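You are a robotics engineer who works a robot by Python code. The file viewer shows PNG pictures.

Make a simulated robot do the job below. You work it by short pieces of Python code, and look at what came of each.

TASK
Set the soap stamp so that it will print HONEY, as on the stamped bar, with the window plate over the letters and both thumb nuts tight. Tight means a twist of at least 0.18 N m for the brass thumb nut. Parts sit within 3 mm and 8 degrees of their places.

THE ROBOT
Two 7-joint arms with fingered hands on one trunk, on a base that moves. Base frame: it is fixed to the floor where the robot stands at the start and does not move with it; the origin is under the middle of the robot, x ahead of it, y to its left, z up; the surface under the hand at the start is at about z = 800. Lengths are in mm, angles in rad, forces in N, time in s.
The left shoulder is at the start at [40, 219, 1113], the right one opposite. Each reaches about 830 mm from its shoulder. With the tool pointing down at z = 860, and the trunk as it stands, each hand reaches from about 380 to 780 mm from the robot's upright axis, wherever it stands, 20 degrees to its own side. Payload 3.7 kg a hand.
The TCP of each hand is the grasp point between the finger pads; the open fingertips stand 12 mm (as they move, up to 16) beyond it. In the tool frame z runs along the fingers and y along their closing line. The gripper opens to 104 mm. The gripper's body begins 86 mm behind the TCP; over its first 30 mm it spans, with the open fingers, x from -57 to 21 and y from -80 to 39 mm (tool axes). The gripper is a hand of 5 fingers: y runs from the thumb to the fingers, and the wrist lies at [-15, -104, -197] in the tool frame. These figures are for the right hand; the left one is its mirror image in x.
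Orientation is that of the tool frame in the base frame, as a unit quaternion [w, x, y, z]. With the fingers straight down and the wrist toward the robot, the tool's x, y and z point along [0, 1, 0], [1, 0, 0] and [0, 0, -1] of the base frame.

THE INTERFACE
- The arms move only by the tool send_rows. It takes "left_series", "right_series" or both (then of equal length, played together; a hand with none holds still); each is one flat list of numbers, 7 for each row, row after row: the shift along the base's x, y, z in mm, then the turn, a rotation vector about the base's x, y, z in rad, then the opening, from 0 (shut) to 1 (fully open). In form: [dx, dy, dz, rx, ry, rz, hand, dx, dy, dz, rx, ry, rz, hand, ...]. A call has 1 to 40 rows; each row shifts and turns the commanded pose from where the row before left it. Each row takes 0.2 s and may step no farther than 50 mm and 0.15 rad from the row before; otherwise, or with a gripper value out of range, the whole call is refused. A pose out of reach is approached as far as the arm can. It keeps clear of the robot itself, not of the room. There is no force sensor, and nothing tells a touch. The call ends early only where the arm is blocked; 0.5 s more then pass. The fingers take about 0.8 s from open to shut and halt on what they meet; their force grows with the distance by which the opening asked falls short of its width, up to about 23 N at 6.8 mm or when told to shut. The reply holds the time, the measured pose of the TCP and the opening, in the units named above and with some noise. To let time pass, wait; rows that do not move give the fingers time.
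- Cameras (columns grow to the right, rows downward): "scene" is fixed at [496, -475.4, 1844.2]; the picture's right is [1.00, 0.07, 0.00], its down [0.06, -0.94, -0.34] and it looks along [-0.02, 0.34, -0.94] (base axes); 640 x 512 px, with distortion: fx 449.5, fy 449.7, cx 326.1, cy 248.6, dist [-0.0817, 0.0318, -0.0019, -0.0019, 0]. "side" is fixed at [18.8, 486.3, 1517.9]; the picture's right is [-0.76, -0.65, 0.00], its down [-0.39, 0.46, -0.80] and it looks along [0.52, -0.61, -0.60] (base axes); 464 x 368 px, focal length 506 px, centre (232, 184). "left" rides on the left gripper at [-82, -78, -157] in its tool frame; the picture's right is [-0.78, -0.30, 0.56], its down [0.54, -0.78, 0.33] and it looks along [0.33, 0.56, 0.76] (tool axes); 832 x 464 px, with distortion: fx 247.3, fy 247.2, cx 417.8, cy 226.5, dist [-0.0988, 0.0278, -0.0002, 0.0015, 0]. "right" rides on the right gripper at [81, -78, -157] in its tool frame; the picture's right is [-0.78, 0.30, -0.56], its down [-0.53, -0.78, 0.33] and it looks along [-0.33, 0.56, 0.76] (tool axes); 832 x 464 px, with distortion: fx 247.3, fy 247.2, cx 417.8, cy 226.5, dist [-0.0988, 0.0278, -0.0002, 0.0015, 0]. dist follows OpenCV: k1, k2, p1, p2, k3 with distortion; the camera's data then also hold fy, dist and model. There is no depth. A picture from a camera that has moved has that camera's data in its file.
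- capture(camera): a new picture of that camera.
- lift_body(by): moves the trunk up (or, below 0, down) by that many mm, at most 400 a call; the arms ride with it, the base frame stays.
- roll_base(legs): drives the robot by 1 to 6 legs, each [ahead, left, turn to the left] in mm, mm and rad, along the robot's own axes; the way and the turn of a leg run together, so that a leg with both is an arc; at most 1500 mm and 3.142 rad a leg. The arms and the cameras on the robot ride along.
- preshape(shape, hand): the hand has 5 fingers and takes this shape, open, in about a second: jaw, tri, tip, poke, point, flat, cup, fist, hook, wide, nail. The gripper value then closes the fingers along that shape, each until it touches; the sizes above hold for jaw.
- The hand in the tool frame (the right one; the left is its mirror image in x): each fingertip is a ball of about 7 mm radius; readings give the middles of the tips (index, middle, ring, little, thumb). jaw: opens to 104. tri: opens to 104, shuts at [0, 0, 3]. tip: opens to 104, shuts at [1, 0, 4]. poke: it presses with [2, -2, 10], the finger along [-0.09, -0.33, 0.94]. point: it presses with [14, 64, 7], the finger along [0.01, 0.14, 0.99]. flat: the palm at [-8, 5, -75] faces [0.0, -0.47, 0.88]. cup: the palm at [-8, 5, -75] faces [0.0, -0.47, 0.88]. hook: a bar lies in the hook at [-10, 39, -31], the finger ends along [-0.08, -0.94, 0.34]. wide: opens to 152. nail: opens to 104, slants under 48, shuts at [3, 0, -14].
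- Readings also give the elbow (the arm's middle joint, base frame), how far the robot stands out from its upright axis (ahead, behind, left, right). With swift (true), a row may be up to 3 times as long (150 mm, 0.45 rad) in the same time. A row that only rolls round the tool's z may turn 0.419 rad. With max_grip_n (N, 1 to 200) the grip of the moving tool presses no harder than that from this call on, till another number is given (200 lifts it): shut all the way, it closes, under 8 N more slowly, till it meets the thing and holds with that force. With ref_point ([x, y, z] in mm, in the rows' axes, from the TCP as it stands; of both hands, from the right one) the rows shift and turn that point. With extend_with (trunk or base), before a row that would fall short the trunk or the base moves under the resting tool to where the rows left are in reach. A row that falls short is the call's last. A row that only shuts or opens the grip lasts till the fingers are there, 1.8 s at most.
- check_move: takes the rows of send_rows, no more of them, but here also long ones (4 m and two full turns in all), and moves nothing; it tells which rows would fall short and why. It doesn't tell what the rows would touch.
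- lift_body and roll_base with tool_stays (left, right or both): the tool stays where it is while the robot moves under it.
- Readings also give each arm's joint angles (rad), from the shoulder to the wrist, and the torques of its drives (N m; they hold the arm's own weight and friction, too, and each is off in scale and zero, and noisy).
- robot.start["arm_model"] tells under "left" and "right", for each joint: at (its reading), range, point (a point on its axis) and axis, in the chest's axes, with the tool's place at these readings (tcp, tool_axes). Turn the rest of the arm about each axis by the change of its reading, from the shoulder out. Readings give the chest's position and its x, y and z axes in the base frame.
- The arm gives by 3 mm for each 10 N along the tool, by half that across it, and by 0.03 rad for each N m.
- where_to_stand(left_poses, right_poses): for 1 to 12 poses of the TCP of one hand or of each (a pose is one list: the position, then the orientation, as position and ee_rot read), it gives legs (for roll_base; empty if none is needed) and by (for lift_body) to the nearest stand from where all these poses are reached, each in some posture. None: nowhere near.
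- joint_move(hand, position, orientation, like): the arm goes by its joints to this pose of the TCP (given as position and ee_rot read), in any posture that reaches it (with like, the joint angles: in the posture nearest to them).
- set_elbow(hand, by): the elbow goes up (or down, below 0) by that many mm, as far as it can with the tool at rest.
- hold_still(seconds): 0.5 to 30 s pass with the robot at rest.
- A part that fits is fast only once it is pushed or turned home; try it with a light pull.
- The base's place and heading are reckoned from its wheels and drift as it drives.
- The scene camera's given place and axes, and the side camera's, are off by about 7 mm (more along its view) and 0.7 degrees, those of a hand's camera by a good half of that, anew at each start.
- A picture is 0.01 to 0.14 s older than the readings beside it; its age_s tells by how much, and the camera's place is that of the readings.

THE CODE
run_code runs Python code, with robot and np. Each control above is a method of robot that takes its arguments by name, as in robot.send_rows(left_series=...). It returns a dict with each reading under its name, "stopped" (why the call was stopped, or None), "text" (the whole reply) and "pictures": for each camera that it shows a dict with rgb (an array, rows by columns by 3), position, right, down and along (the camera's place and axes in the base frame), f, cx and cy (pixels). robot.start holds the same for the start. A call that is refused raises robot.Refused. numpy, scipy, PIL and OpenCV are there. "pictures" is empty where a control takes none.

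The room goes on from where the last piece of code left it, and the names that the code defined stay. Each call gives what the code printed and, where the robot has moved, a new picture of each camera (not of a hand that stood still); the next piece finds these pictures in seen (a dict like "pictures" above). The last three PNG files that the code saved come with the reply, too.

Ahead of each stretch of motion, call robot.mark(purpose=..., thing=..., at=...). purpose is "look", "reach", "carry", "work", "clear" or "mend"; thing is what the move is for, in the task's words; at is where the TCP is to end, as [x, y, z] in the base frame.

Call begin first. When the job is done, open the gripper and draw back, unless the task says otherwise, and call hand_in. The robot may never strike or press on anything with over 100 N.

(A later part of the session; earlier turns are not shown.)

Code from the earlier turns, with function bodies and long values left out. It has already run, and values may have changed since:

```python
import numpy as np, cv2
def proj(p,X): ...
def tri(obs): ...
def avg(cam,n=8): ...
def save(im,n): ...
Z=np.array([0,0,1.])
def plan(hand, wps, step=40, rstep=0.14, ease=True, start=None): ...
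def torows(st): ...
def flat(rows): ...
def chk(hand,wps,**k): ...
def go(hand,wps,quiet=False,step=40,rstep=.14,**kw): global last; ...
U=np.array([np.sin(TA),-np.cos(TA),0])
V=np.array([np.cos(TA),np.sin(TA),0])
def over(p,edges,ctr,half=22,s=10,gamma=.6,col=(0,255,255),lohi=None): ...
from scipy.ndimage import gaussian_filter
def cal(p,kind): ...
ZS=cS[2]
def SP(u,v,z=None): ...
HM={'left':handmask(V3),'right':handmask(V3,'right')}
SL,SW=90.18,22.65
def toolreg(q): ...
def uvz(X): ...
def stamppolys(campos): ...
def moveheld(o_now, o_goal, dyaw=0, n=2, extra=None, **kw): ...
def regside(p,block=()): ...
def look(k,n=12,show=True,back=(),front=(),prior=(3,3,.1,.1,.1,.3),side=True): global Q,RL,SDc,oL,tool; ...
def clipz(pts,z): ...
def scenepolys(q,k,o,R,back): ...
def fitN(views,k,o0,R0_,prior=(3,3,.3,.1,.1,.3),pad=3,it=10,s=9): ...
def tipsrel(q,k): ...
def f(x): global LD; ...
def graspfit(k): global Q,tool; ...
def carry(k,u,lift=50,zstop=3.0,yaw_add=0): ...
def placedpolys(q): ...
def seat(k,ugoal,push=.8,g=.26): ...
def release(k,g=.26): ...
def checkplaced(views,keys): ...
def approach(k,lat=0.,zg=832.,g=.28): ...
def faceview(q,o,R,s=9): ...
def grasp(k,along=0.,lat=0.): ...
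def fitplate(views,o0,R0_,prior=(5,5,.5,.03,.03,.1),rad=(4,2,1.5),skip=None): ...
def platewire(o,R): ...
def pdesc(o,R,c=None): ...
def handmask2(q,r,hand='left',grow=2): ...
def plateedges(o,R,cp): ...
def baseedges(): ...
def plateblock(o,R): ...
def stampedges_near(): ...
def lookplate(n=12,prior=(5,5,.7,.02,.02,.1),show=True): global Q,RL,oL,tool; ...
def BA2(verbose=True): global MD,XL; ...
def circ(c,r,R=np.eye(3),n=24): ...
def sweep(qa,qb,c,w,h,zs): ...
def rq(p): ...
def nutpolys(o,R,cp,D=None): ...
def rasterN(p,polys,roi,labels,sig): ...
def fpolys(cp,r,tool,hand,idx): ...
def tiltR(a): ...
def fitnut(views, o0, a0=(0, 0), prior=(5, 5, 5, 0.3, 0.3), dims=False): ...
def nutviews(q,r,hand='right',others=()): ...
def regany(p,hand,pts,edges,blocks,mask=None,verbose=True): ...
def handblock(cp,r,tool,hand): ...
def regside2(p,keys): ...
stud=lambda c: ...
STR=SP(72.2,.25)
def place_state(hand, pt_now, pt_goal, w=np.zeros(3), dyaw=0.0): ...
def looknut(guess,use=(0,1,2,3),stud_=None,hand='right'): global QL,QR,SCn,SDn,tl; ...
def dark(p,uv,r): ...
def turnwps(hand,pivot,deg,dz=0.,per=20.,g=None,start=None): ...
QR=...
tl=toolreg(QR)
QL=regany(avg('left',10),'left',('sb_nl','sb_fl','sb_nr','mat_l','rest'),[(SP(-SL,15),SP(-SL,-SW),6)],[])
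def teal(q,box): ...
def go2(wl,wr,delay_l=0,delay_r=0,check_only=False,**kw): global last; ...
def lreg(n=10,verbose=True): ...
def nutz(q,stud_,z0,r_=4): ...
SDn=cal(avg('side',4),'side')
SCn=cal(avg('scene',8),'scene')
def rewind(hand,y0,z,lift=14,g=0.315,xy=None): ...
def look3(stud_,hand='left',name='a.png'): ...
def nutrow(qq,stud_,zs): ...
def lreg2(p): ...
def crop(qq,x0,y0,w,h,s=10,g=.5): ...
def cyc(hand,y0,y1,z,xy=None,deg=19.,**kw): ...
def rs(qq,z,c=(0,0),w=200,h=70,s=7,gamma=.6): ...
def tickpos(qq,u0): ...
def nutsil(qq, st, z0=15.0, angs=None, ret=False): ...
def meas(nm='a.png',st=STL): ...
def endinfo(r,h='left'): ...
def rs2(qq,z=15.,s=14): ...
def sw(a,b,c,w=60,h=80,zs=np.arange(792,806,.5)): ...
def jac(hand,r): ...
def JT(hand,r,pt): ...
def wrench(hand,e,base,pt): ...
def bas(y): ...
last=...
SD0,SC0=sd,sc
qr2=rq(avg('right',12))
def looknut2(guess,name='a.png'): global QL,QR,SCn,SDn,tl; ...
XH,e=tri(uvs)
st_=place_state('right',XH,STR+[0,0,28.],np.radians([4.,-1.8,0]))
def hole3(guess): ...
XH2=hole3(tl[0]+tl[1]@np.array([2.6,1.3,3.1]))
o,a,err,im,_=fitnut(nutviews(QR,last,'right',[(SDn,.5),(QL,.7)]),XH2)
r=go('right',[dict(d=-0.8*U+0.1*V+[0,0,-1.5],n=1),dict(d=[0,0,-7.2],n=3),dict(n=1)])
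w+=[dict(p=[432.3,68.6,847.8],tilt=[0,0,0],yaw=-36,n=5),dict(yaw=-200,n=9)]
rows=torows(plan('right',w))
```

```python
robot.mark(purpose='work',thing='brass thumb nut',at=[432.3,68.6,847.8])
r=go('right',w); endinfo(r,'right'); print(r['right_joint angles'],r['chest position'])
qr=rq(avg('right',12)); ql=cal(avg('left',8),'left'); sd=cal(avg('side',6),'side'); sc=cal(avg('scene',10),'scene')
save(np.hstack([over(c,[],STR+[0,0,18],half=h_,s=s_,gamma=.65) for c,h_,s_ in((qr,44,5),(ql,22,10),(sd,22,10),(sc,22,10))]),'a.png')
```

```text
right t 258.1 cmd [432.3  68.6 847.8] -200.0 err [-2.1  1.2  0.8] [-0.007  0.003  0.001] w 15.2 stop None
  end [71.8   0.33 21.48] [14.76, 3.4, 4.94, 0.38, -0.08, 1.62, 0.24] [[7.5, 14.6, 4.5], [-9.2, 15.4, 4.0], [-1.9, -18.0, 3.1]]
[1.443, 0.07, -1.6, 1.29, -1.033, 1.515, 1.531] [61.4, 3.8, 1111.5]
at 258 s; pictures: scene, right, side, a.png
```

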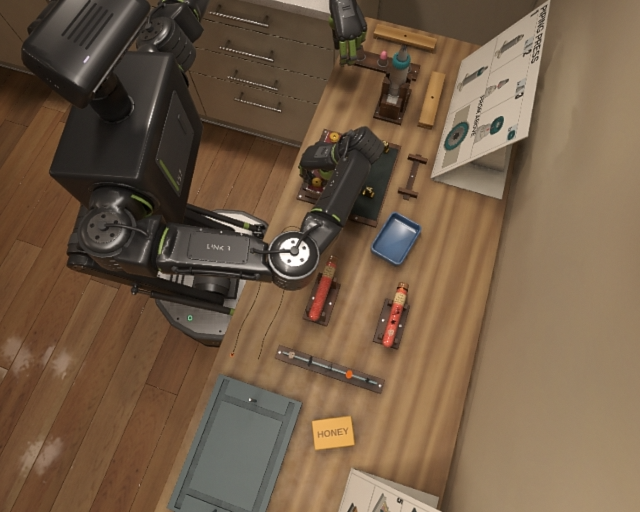

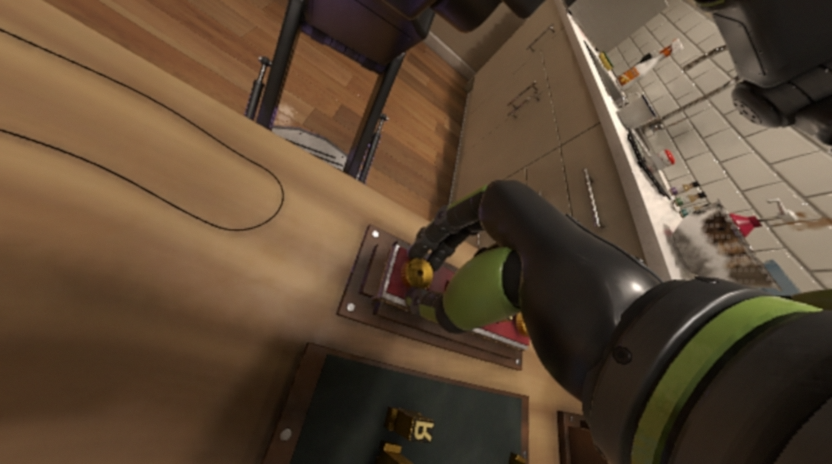

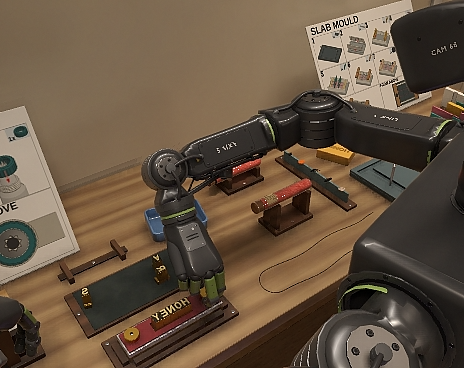

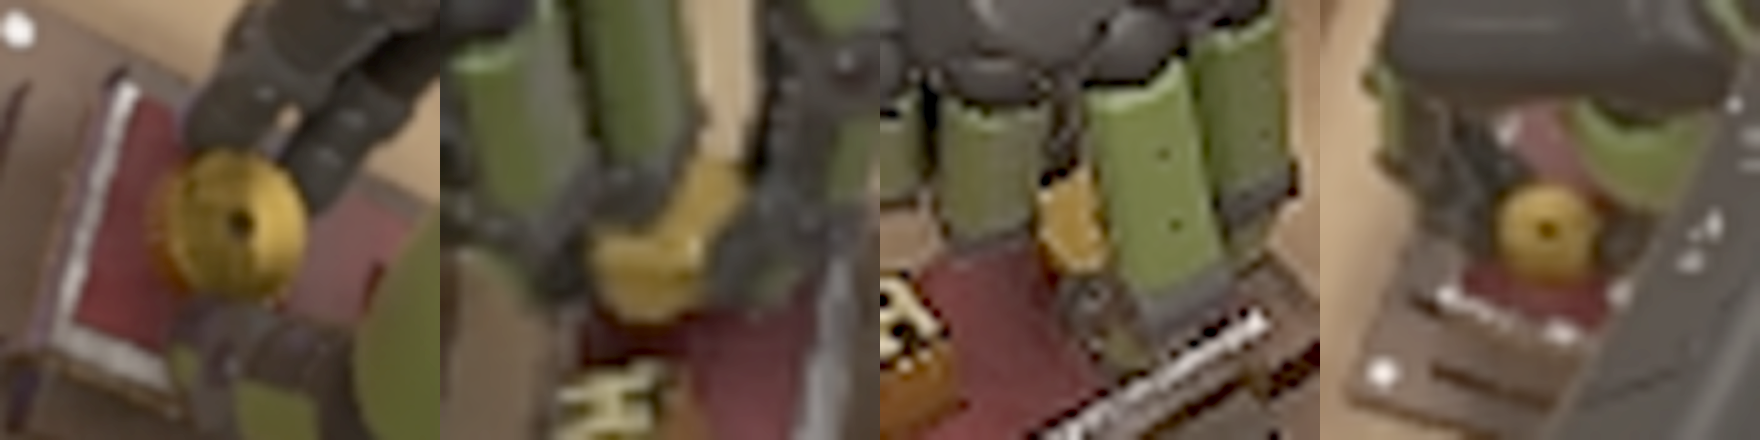

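```python
def rreg_end(n=16,verbose=True):
    p=avg('right',n); q=rq(p)
    return regany(p,'right',('sb_nr','sb_fr','sb_fl','mat_r'),[(SP(SL,-SW),SP(SL,SW),8),(SP(SL,SW),SP(-SL,SW),24)],[],handmask2(q,last,'right')|HM['right'],verbose)
R1_=rreg_end(); SCn=cal(avg('scene',14),'scene')
uvs=[(c,dark(c,proj(c,STR+[0,0,19]),r_)) for c,r_ in((R1_,6),(SCn,2.4))]; X,e=tri(uvs); print(uvz(X),e,uvz(toolreg(R1_)[0]))
print(nutz(R1_,STR,19,6),nutsil(R1_,STR,19))
save(np.hstack([over(R1_,[] if z is None else circ(STR+[0,0,z-1.1],13.1)+circ(STR+[0,0,z],2.4)+circ(STR+[0,0,z-6.6],13.1)+[np.array([SP(SL,-SW),SP(SL,SW)]),np.array([SP(SL,SW),SP(0,SW)])],STR+[0,0,15],half=40,s=6,gamma=.6) for z in(None,19.5,18)]),'a.png')
for y0,y1 in((122,-200),(122,-215),(122,-230),(130,-200)):
    w=rewind('right',y0,846.5); chk('right',w); chk('right',[dict(yaw=y0,n=15),dict(yaw=y1,n=18)])
```

```text
reg [-0.19 -2.11 -0.51] [ 0.0008  0.0001 -0.0004] {'sb_nr': 0.6, 'sb_fr': 0.3, 'mat_r': 1.4} 3 edge rms 0.4
[73.45  0.75 20.61] [array([0.3, 0.1]), array([-0. ,  0.1])] [72.5   0.71 20.91]
(18.55, 0.69) (array([-0.00788839, 19.46238797, 12.25512359]), 50)
18 every row is in reach
33 every row is in reach
18 every row is in reach
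33 every row is in reach
18 every row is in reach
33 every row is in reach
18 every row is in reach
33 every row is in reach
at 258 s; pictures: scene, side, a.png
```

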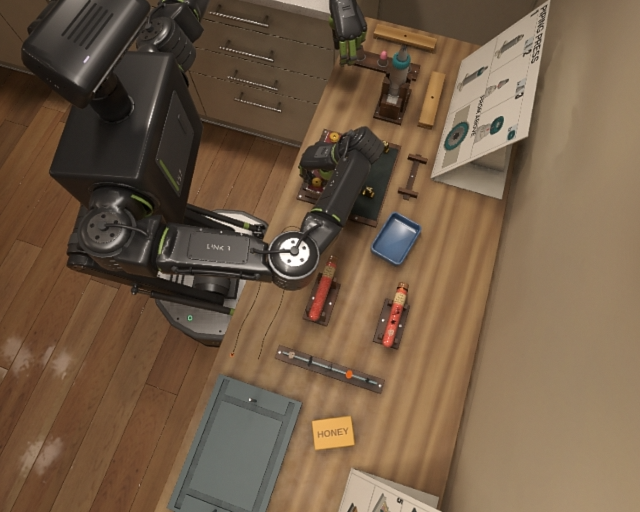

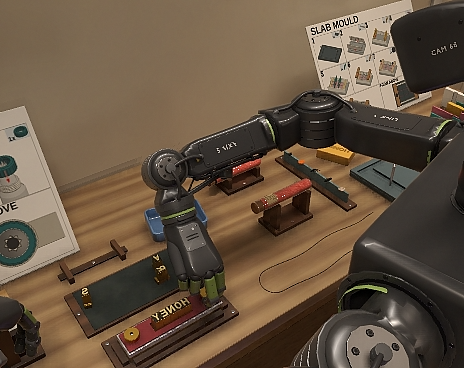

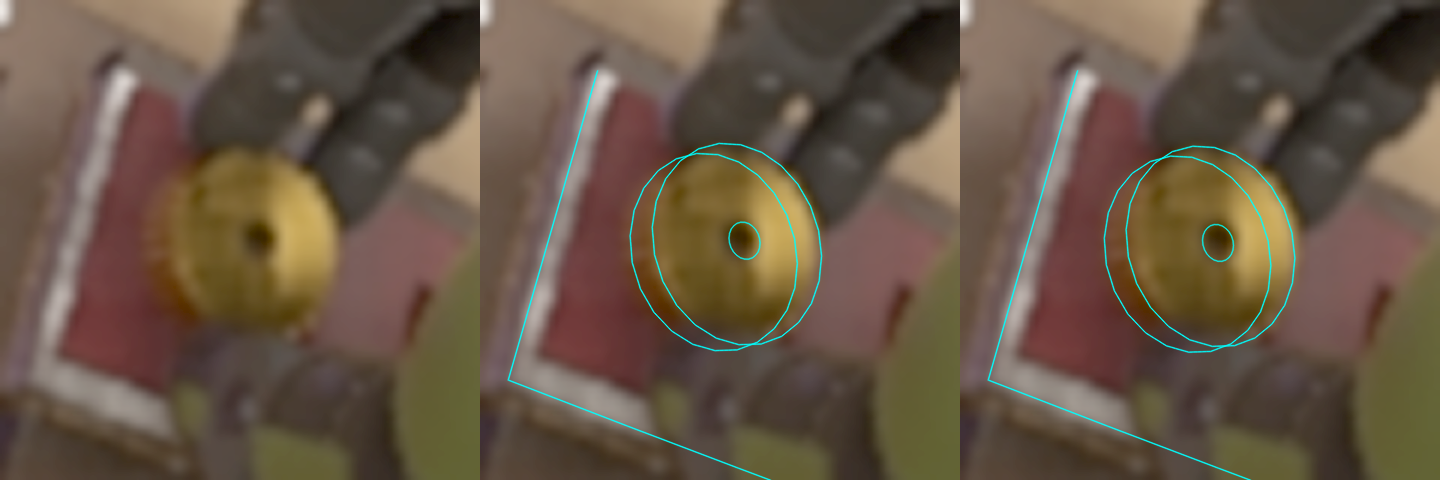

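```python
r=go('right',rewind('right',128,846.9,g=0.33,xy=(431.6,68.9))); endinfo(r,'right'); print(r['right_joint angles'],r['chest position'])
def rreg_start(n=16,verbose=True):
    p=avg('right',n); q=rq(p)
    return regany(p,'right',('sb_nr','sb_fr','sb_nl','sb_fl','mat_r','mat_l'),[(SP(SL,-SW),SP(SL,SW),8),(SP(SL,SW),SP(-SL,SW),24),(SP(-SL,-SW),SP(SL,-SW),24)],[],handmask2(q,last,'right')|HM['right'],verbose)
R2_=rreg_start(); t_,R_=toolreg(R2_); print(uvz(t_),(R_.T@(STR+[0,0,19]-t_)).round(1),nutz(R2_,STR,19,6),nutsil(R2_,STR,19))
save(np.hstack([over(R2_,[] if z is None else circ(STR+[0,0,z-1.1],13.1)+circ(STR+[0,0,z],2.4)+circ(STR+[0,0,z-6.6],13.1)+[np.array([SP(SL,-SW),SP(SL,SW)]),np.array([SP(SL,-SW),SP(0,-SW)])],STR+[0,0,15],half=50,s=6,gamma=.6) for z in(None,19.)]),'a.png')
```

```text
right t 263.7 cmd [431.6  68.9 846.9] 128.0 err [-1.4 -1.4  0.8] [-0.005 -0.004  0.001] w 33.8 stop None
  end [74.03  0.87 20.58] [14.46, 3.72, 3.38, -3.15, 0.6, -0.36, -0.04] [[8.8, 24.3, 3.6], [-9.3, 23.6, 3.8], [0.0, -25.1, 3.2]]
[2.1, -0.117, -2.55, 1.566, -2.882, -0.761, -1.99] [61.2, 3.1, 1111.2]
reg [-0.7  -2.3  -0.24] [ 0.0017 -0.0012  0.    ] {'sb_nr': 0.1, 'sb_fr': 0.4} 1 edge rms 0.45
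[74.67  0.88 18.83] [-1.5  2.  -0.2] (18.5, 0.32) (array([ 0.36583043, 18.1366175 , 12.96772278]), 60)
at 264 s; pictures: scene, right, side, a.png
```

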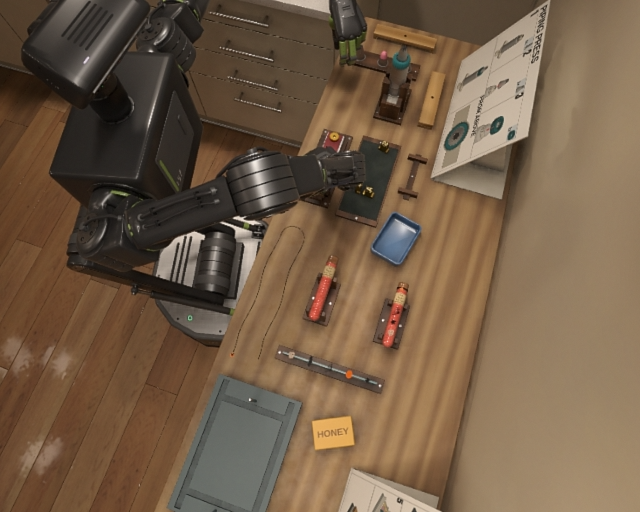

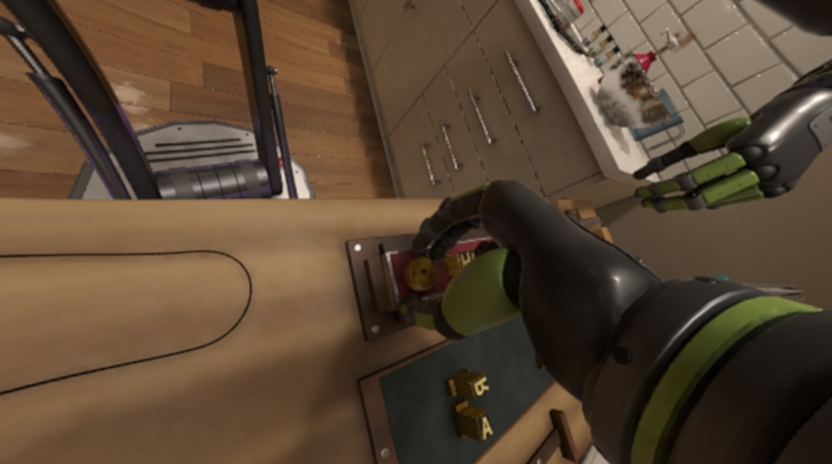

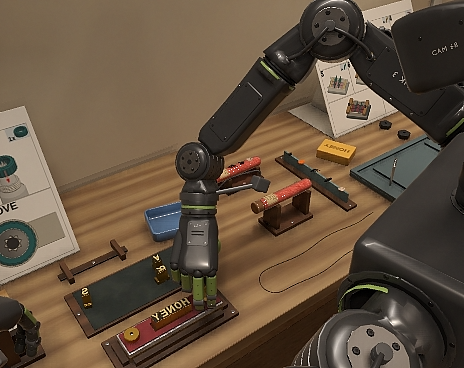

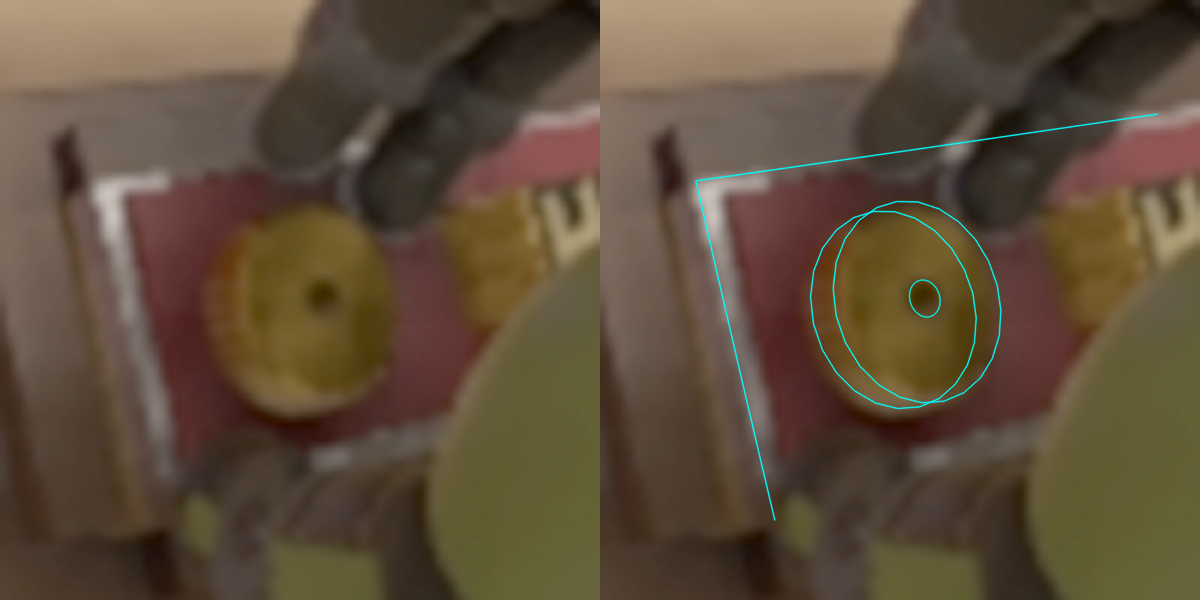

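```python
for qq in(qr2,QR,R1_,R2_): print(dark(qq,np.array([419.5,271.5]),8))
t_,R_=toolreg(R2_); E=[]
for i,rad in((0,7),(1,7),(4,8)):
    c=t_+R_@np.array(last['right_fingertips'][i]); d=c-R2_['position']; d/=np.linalg.norm(d); a=np.cross(d,Z); a/=np.linalg.norm(a); E+=circ(c,rad,np.c_[a,np.cross(d,a),d])
save(over(R2_,E,STR+[0,0,15],half=50,s=8,gamma=.6),'a.png')
rows=torows(plan('right',[dict(yaw=-230,n=19)])); print(robot.check_move(right_series=flat(rows))['text'][:500])
```

```text
[417.8125 272.1875]
[417.1875 270.8125]
[419.0625 272.3125]
[423.4375 271.1875]
every row is in reach
right fingertips at the last pose, as now bent (base frame): [[408.0, 80.0, 844.0], [422.0, 92.0, 844.0], [454.0, 78.0, 903.0], [463.0, 85.0, 910.0], [447.0, 49.0, 845.0]]
at 264 s; pictures: scene, side, a.png
```

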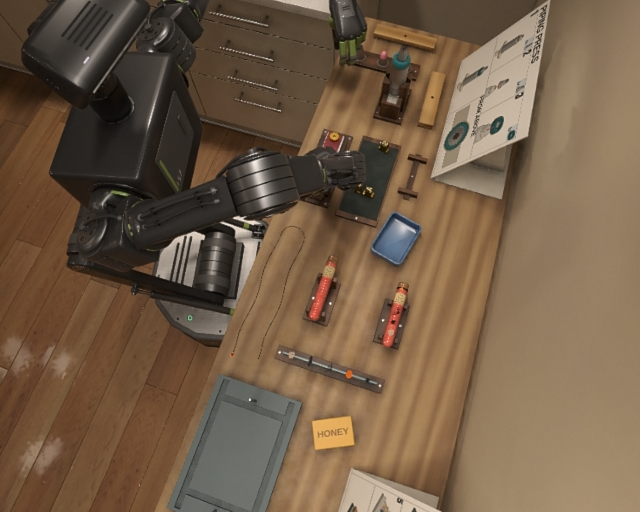

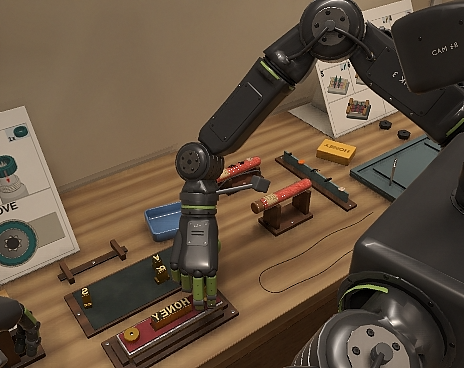

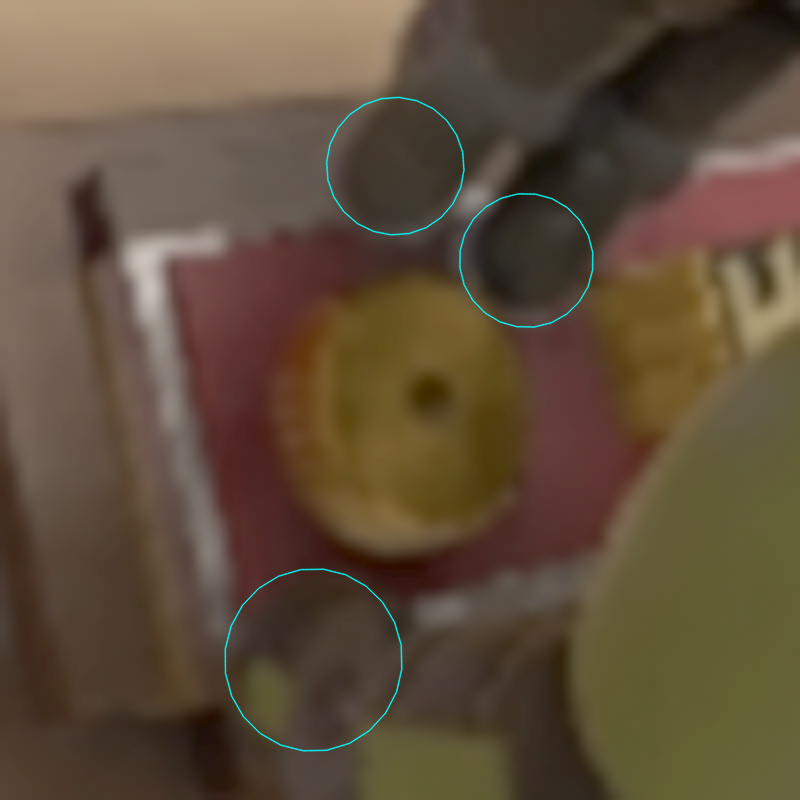

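```python
r=go('right',[dict(p=[431.7,70.7,847.0],n=1),dict(g=0,n=1),dict(yaw=45,n=6),dict(yaw=-230,n=14)],max_grip_n=8); endinfo(r,'right'); print(r['right_joint angles'],r['chest position'])
R3_=rreg_start(); t_,R_=toolreg(R3_); print(uvz(t_),nutz(R3_,STR,18,6),nutsil(R3_,STR,18),dark(R3_,np.array([419.5,271.5]),8))
sd=cal(avg('side',6),'side')
save(np.hstack([over(c,[],STR+[0,0,15],half=50,s=6,gamma=.6) for c in(R2_,R3_)]+[over(sd,[],SP(10,0,ZS+10),half=50,s=6,gamma=.6)]),'a.png')
```

```text
right t 269.0 cmd [431.7  70.7 847. ] -230.0 err [-2.  -1.7  1.1] [-0.003  0.003 -0.002] w 19.1 stop None
  end [72.69  0.03 20.98] [15.15, 0.81, 6.76, 0.42, 0.16, -0.83, -0.08] [[8.2, 15.0, 3.7], [-9.7, 16.1, 4.5], [0.5, -16.2, 3.8]]
[1.443, 0.25, -1.611, 1.536, -1.114, 1.162, 2.025] [62.0, 2.5, 1110.3]
reg [-0.19 -1.39 -0.85] [ 0.002  -0.0004 -0.0002] {'sb_nr': 0.3, 'sb_fr': 0.2} 2 edge rms 0.2
[74.08  0.74 20.32] (19.05, 0.06) (array([ 0.33168727, 18.40100397, 13.12233809]), 52) [422.1875 272.1875]
at 269 s; pictures: scene, right, side, a.png
```

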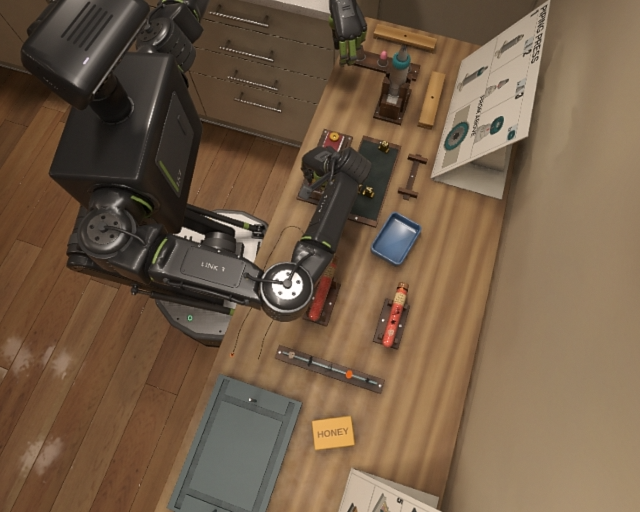

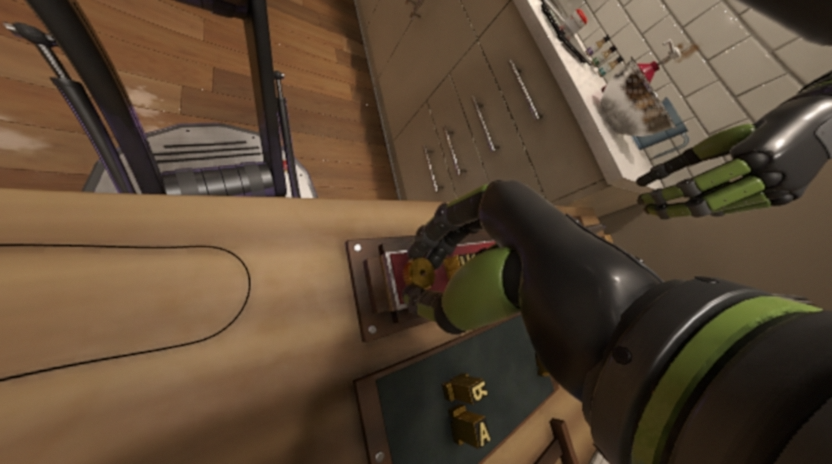

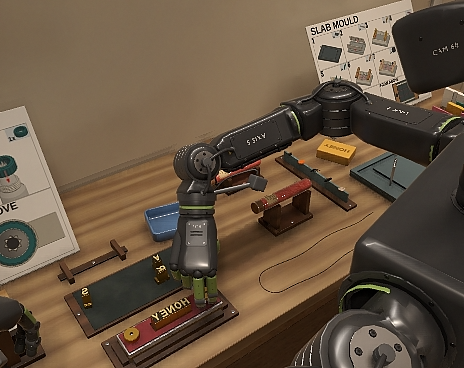

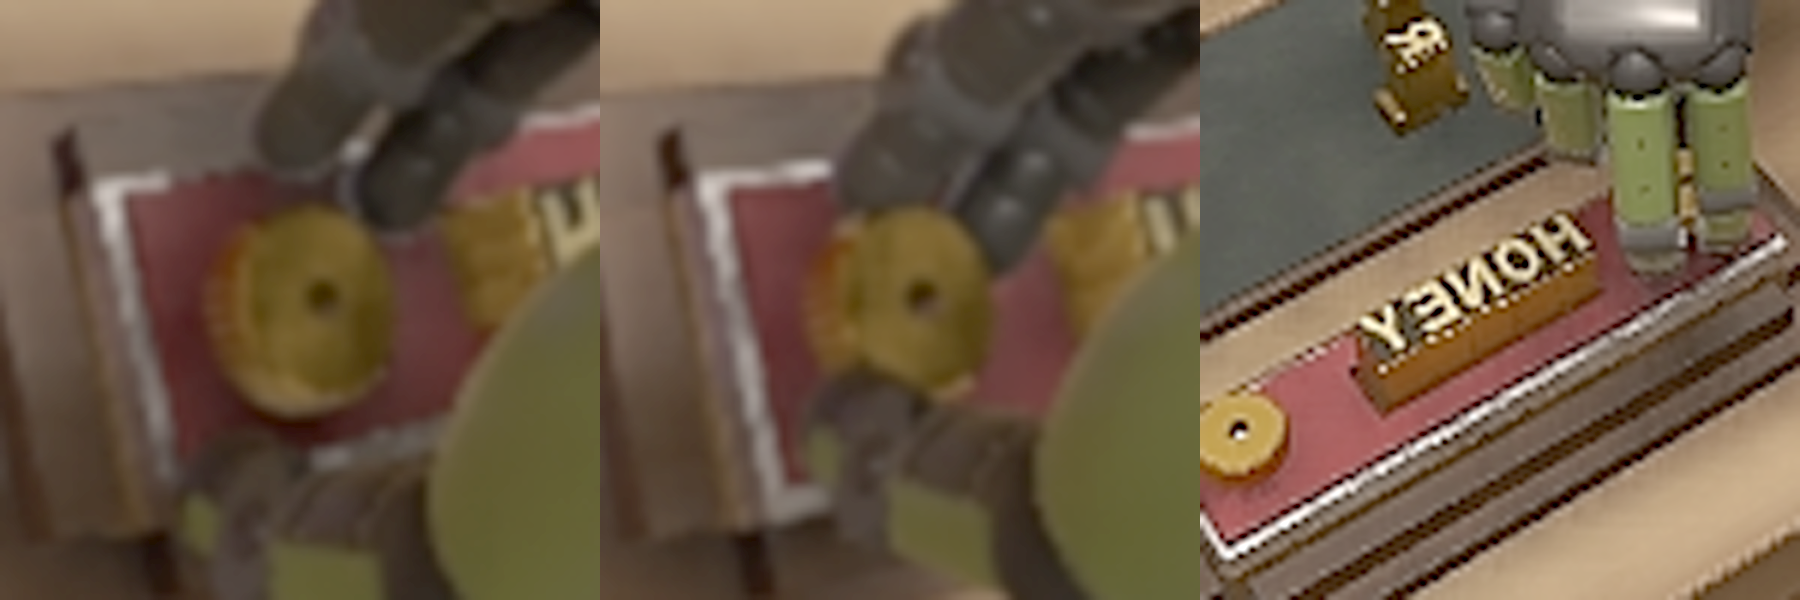

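```python
def endpos(qq):
    us=np.arange(85,95,.05); vs=np.linspace(-19,10,24)
    P=np.array([[SP(u,v) for u in us] for v in vs]); uv=proj(qq,P).astype(np.float32)
    g=cv2.remap(qq['rgb'][...,2].astype(np.float32),uv[...,0],uv[...,1],cv2.INTER_CUBIC).mean(0); d=np.gradient(gaussian_filter(g,6),us)
    i=d.argmin(); j=d[:i].argmax(); return us[i],us[j]
def rmeas(qq):
    e=endpos(qq); x,n=nutsil(qq,STR+(e[0]-SL)*U,17.5); z,_=nutz(qq,STR+(e[0]-SL)*U,x[1],6); print('end',np.round(e,2),'nut',x.round(2),n,'hole',z)
rmeas(R2_); rmeas(R3_)
def rcyc(y0=128,y1=-230,z=847.):
    w=rewind('right',y0,z,g=0.33,xy=(431.9,70.7))+[dict(n=1)]; w2=[dict(g=0,n=1),dict(yaw=45,n=6),dict(yaw=y1,n=int(np.ceil((45-y1)/19.7)))]
    rows=torows(plan('right',w+w2)); assert 'every row' in robot.check_move(right_series=flat(rows[:40]))['text']
    r=go('right',w); endinfo(r,'right'); r=go('right',w2); endinfo(r,'right'); return r
r=rcyc(); R4_=rreg_start(verbose=False); rmeas(R4_)
save(np.hstack([over(c,[],STR+[0,0,15],half=42,s=7,gamma=.6) for c in(R2_,R3_,R4_)]),'a.png')
```

```text
end [90.6  87.45] nut [ 0.36 18.59 13.  ] 60 hole 19.05
end [90.05 86.9 ] nut [ 0.37 18.21 13.14] 50 hole 18.9
Traceback (most recent call last):
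  File "code147", line 13, in <module>
    r=rcyc(); R4_=rreg_start(verbose=False); rmeas(R4_)
  File "code147", line 11, in rcyc
    rows=torows(plan('right',w+w2)); assert 'every row' in robot.check_move(right_series=flat(rows[:40]))['text']
                                            ^^^^^^^^^^^^^^^^^^^^^^^^^^^^^^^^^^^^^^^^^^^^^^^^^^^^^^^^^^^^^^^^^^^^^
AssertionError
at 269 s; pictures: scene, side
```

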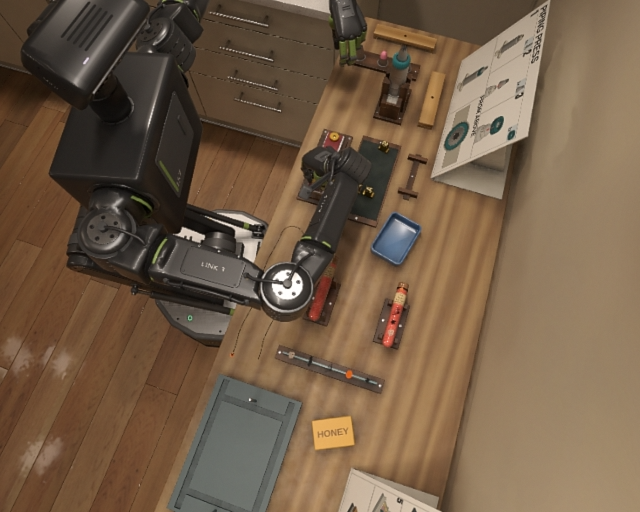

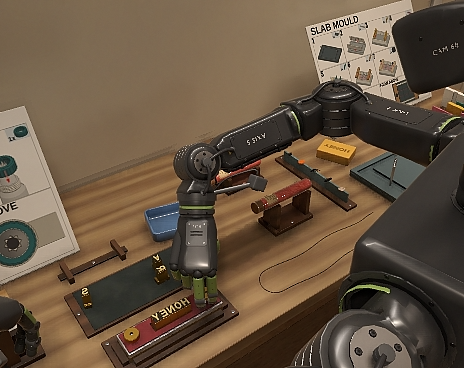

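```python
for y0 in(128,122):
    w=rewind('right',y0,847.,g=0.33,xy=(431.9,70.7))+[dict(n=1)]; w2=[dict(g=0,n=1),dict(yaw=45,n=6),dict(yaw=-230,n=14)]
    rows=torows(plan('right',w+w2)); print(len(rows),robot.check_move(right_series=flat(rows[:40]))['text'][:700]); chk('right',w)
```

```text
42 right hand would fall short: row 17, 18, 19, 20, 21, 22, 23, 24, 25 (row 17: joint 7 at its end (1 is at the shoulder); short by 1.0 mm and 0.14 rad; another posture of the arm reaches the last pose; with extend_with the robot looks for a place from which the rows are in reach)
right fingertips at the last pose, as now bent (base frame): [[415.0, 63.0, 844.0], [417.0, 81.0, 844.0], [440.0, 93.0, 913.0], [444.0, 105.0, 918.0], [448.0, 66.0, 845.0]]
21 right hand would fall short: row 17, 18, 19, 20, 21 (row 17: joint 7 at its end (1 is at the shoulder); short by 1.0 mm and 0.14 rad; another posture of the arm reaches the last pose; with extend_with the robot looks for a place from which the rows are in reach)
41 right hand would fall short: row 17, 18, 19, 20, 21, 22, 23, 24 (row 17: joint 7 at its end (1 is at the shoulder); short by 0.0 mm and 0.401 rad; another posture of the arm reaches the last pose; with extend_with the robot looks for a place from which the rows are in reach)
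right fingertips at the last pose, as now bent (base frame): [[413.0, 69.0, 844.0], [422.0, 85.0, 844.0], [448.0, 89.0, 913.0], [455.0, 98.0, 918.0], [446.0, 61.0, 845.0]]
20 right hand would fall short: row 17, 18, 19, 20 (row 17: joint 7 at its end (1 is at the shoulder); short by 0.0 mm and 0.401 rad; another posture of the arm reaches the last pose; with extend_with the robot looks for a place from which the rows are in reach)
at 269 s; pictures: scene, side
```

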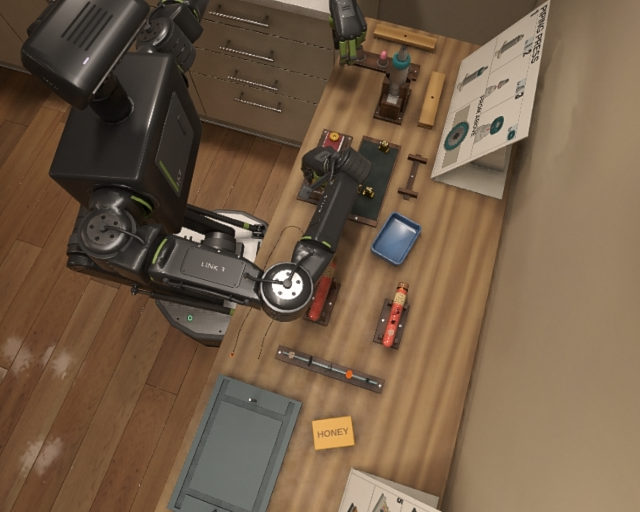

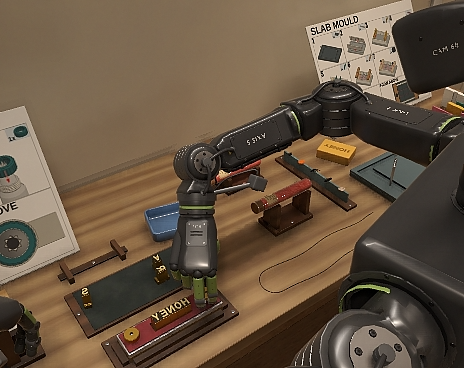

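```python
def rcyc(y0=30,y1=-235,z=847.,xy=(432.2,70.2)):
    w=rewind('right',y0,z,g=0.325,xy=xy)+[dict(n=1)]; w2=[dict(g=0,n=1),dict(yaw=y1,n=int(np.ceil((y0-y1)/19.)))]
    rows=torows(plan('right',w+w2)); t=robot.check_move(right_series=flat(rows[:40]))['text']; assert 'every row' in t,t
    r=go('right',w); endinfo(r,'right'); qs=rq(avg('right',8)); print('  hole px',dark(qs,np.array([419.5,271.5]),8))
    r=go('right',w2); endinfo(r,'right'); return r,qs
r,S4=rcyc(); R4_=rreg_start(verbose=False); rmeas(R4_); E4=r
save(np.hstack([over(c,[],STR+[0,0,15],half=42,s=7,gamma=.6) for c in(S4,R3_,R4_)]),'a.png')
```

```text
right t 273.3 cmd [432.2  70.2 847. ] 30.0 err [-0.9 -0.9  1. ] [ 0.001 -0.003 -0.   ] w 34.2 stop None
  end [72.02  1.52 20.88] [12.56, 1.53, 6.08, 0.79, -0.77, -0.15, -0.05] [[9.3, 23.1, 4.5], [-9.2, 24.2, 3.9], [-0.2, -24.3, 3.3]]
  hole px [420.0625 272.4375]
right t 277.2 cmd [432.2  70.2 847. ] -235.0 err [-1.7 -2.1  1.3] [-0.007  0.01  -0.003] w 18.2 stop None
  end [73.38  1.02 21.18] [14.32, 0.31, 6.5, 1.36, 0.62, 0.01, 0.14] [[9.7, 15.6, 3.0], [-9.1, 14.8, 4.3], [0.4, -17.4, 2.8]]
end [90.25 87.1 ] nut [ 0.63 17.3  12.89] 52 hole 18.0
at 277 s; pictures: scene, right, side, a.png
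```

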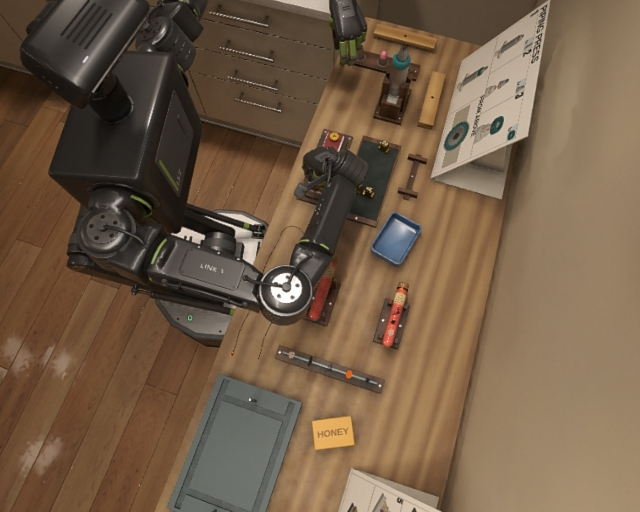

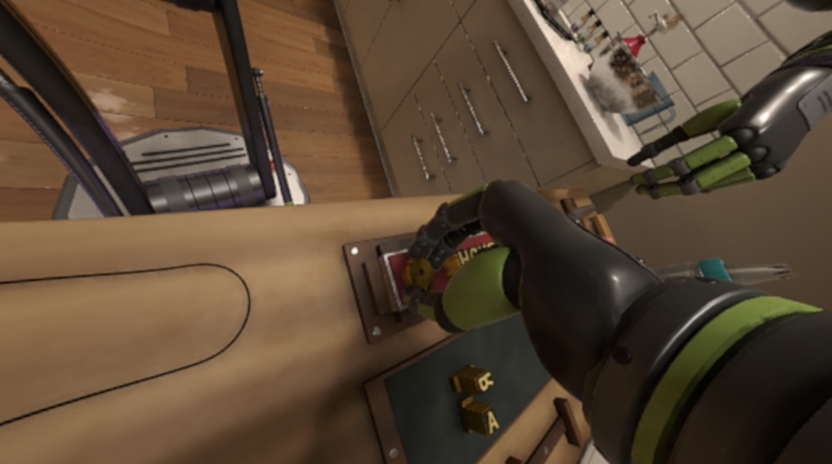

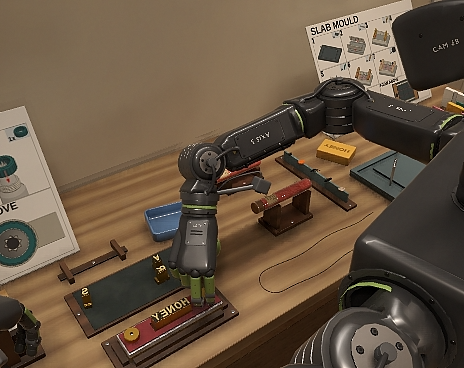

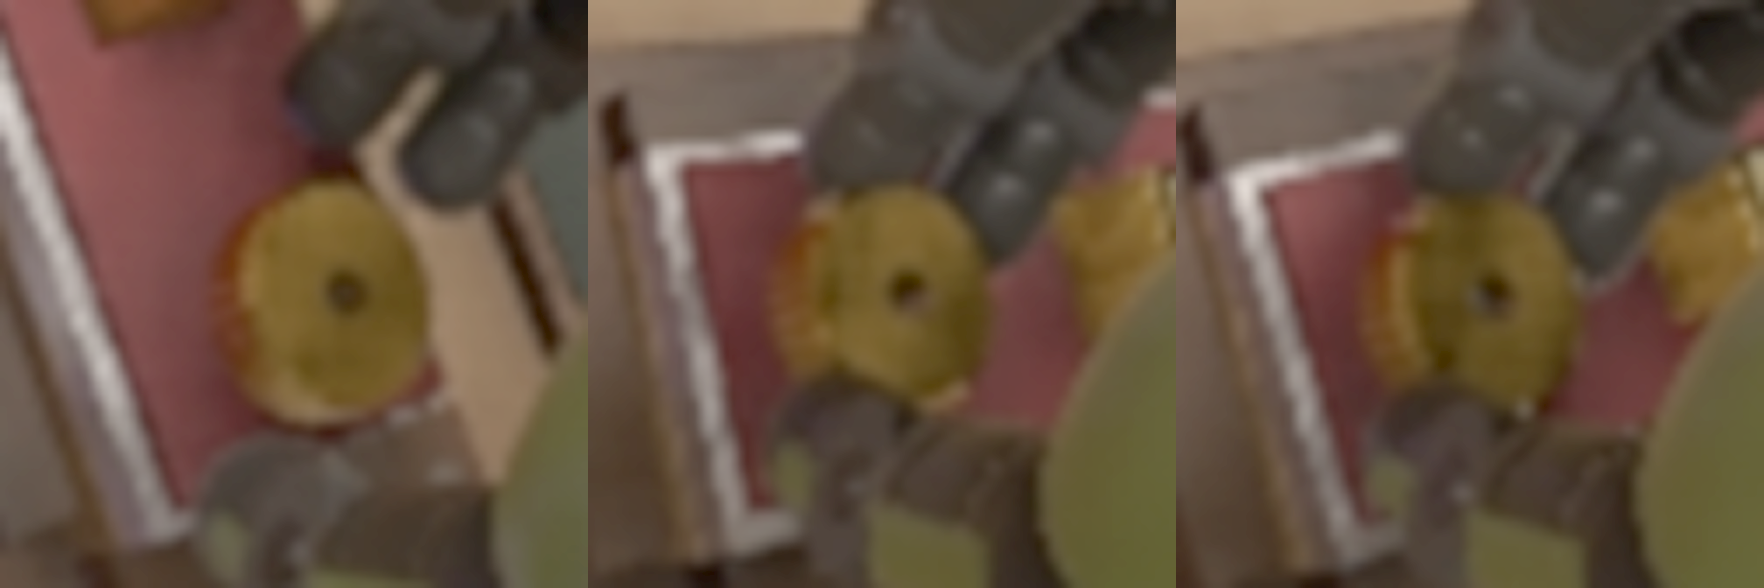

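```python
r,S5=rcyc(z=846.5); R5_=rreg_start(verbose=False); rmeas(R5_); E5=r
r,S6=rcyc(z=846.2); R6_=rreg_start(verbose=False); rmeas(R6_); E6=r
save(np.hstack([over(c,[],STR+[0,0,15],half=42,s=7,gamma=.6) for c in(S6,R5_,R6_)]),'a.png')
```

```text
right t 281.4 cmd [432.2  70.2 846.5] 30.0 err [ 0.4 -1.1  2. ] [ 0.001 -0.005  0.004] w 32.6 stop None
  end [71.91  2.83 21.38] [12.98, 0.81, 6.78, 0.5, -0.77, -0.12, 0.1] [[8.9, 23.8, 3.8], [-7.7, 24.2, 2.8], [0.3, -25.0, 3.4]]
  hole px [419.4375 273.1875]
right t 285.3 cmd [432.2  70.2 846.5] -235.0 err [-1.2 -0.4 -0.3] [-0.007  0.008 -0.003] w 17.6 stop None
  end [71.61  1.11 19.08] [13.85, 0.78, 7.1, 1.3, 0.52, -0.41, 0.01] [[8.7, 15.3, 3.7], [-8.8, 14.5, 4.0], [0.0, -18.2, 3.3]]
end [90.45 87.3 ] nut [ 0.95 17.13 13.05] 53 hole 18.35
right t 289.6 cmd [432.2  70.2 846.2] 30.0 err [-1.1 -1.9  2.4] [ 0.002 -0.001 -0.   ] w 33.0 stop None
  end [73.04  1.56 21.48] [11.95, 1.12, 6.23, 0.33, -0.94, -0.19, -0.01] [[9.1, 23.9, 4.2], [-7.2, 23.6, 4.3], [0.1, -25.4, 3.0]]
  hole px [420.4375 272.6875]
right t 293.7 cmd [432.2  70.2 846.2] -235.0 err [-2.4 -1.3  1.1] [-0.004  0.005  0.003] w 19.3 stop None
  end [72.76  0.15 20.18] [14.68, 0.79, 7.74, 0.19, 0.12, -1.11, -0.09] [[9.3, 14.8, 4.3], [-9.5, 16.0, 3.7], [-1.9, -16.1, 1.6]]
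end [90.2 87.1] nut [ 0.54 16.66 13.02] 53 hole 18.1
at 294 s; pictures: scene, side, a.png
```

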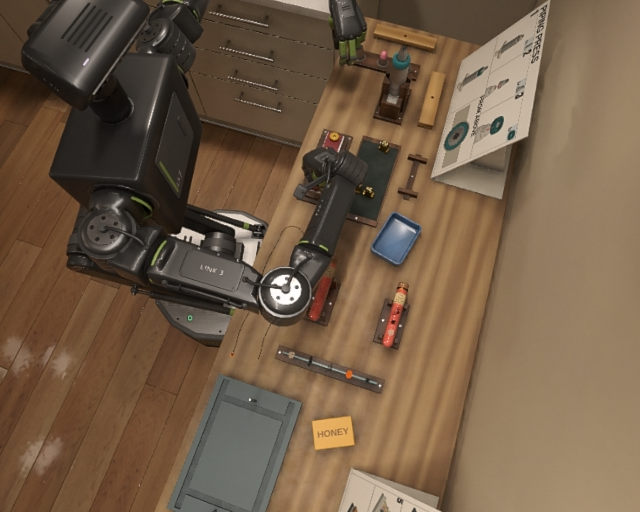

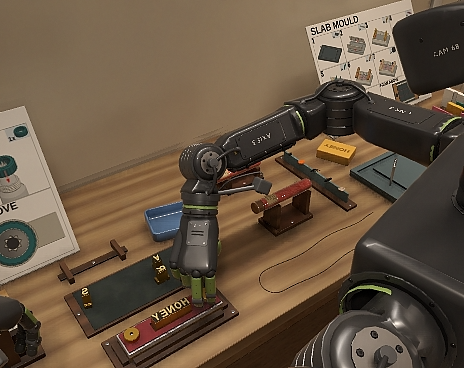

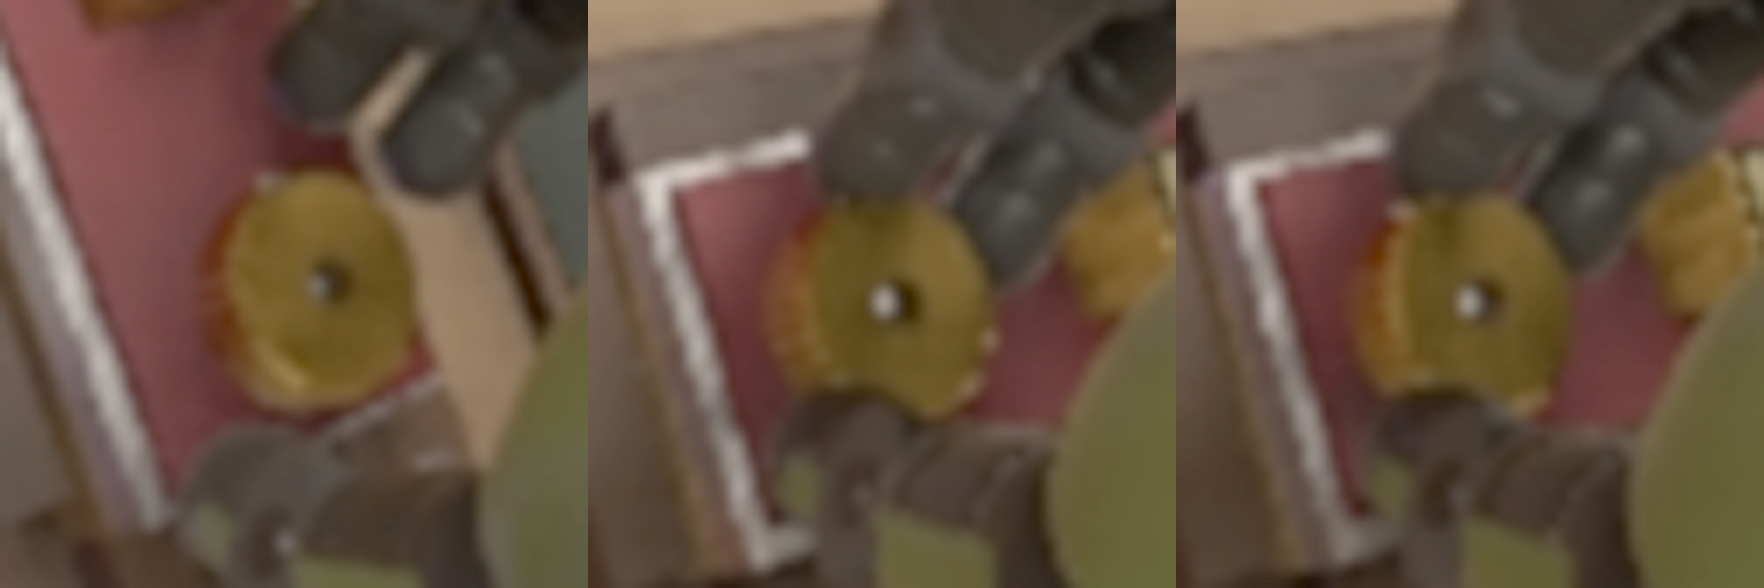

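```python
save(np.hstack([over(c,[],SP(45,0,ZS+20),half=55,s=7,gamma=.55) for c in(S4,S6)]),'a.png')
sd=cal(avg('side',8),'side'); ql=cal(avg('left',8),'left')
save(np.hstack([over(c,[],SP(10,0,ZS+10),half=50,s=7,gamma=.6) for c in(SD0,sd)]),'b.png')
```

```text
at 294 s; pictures: a.png, b.png
```

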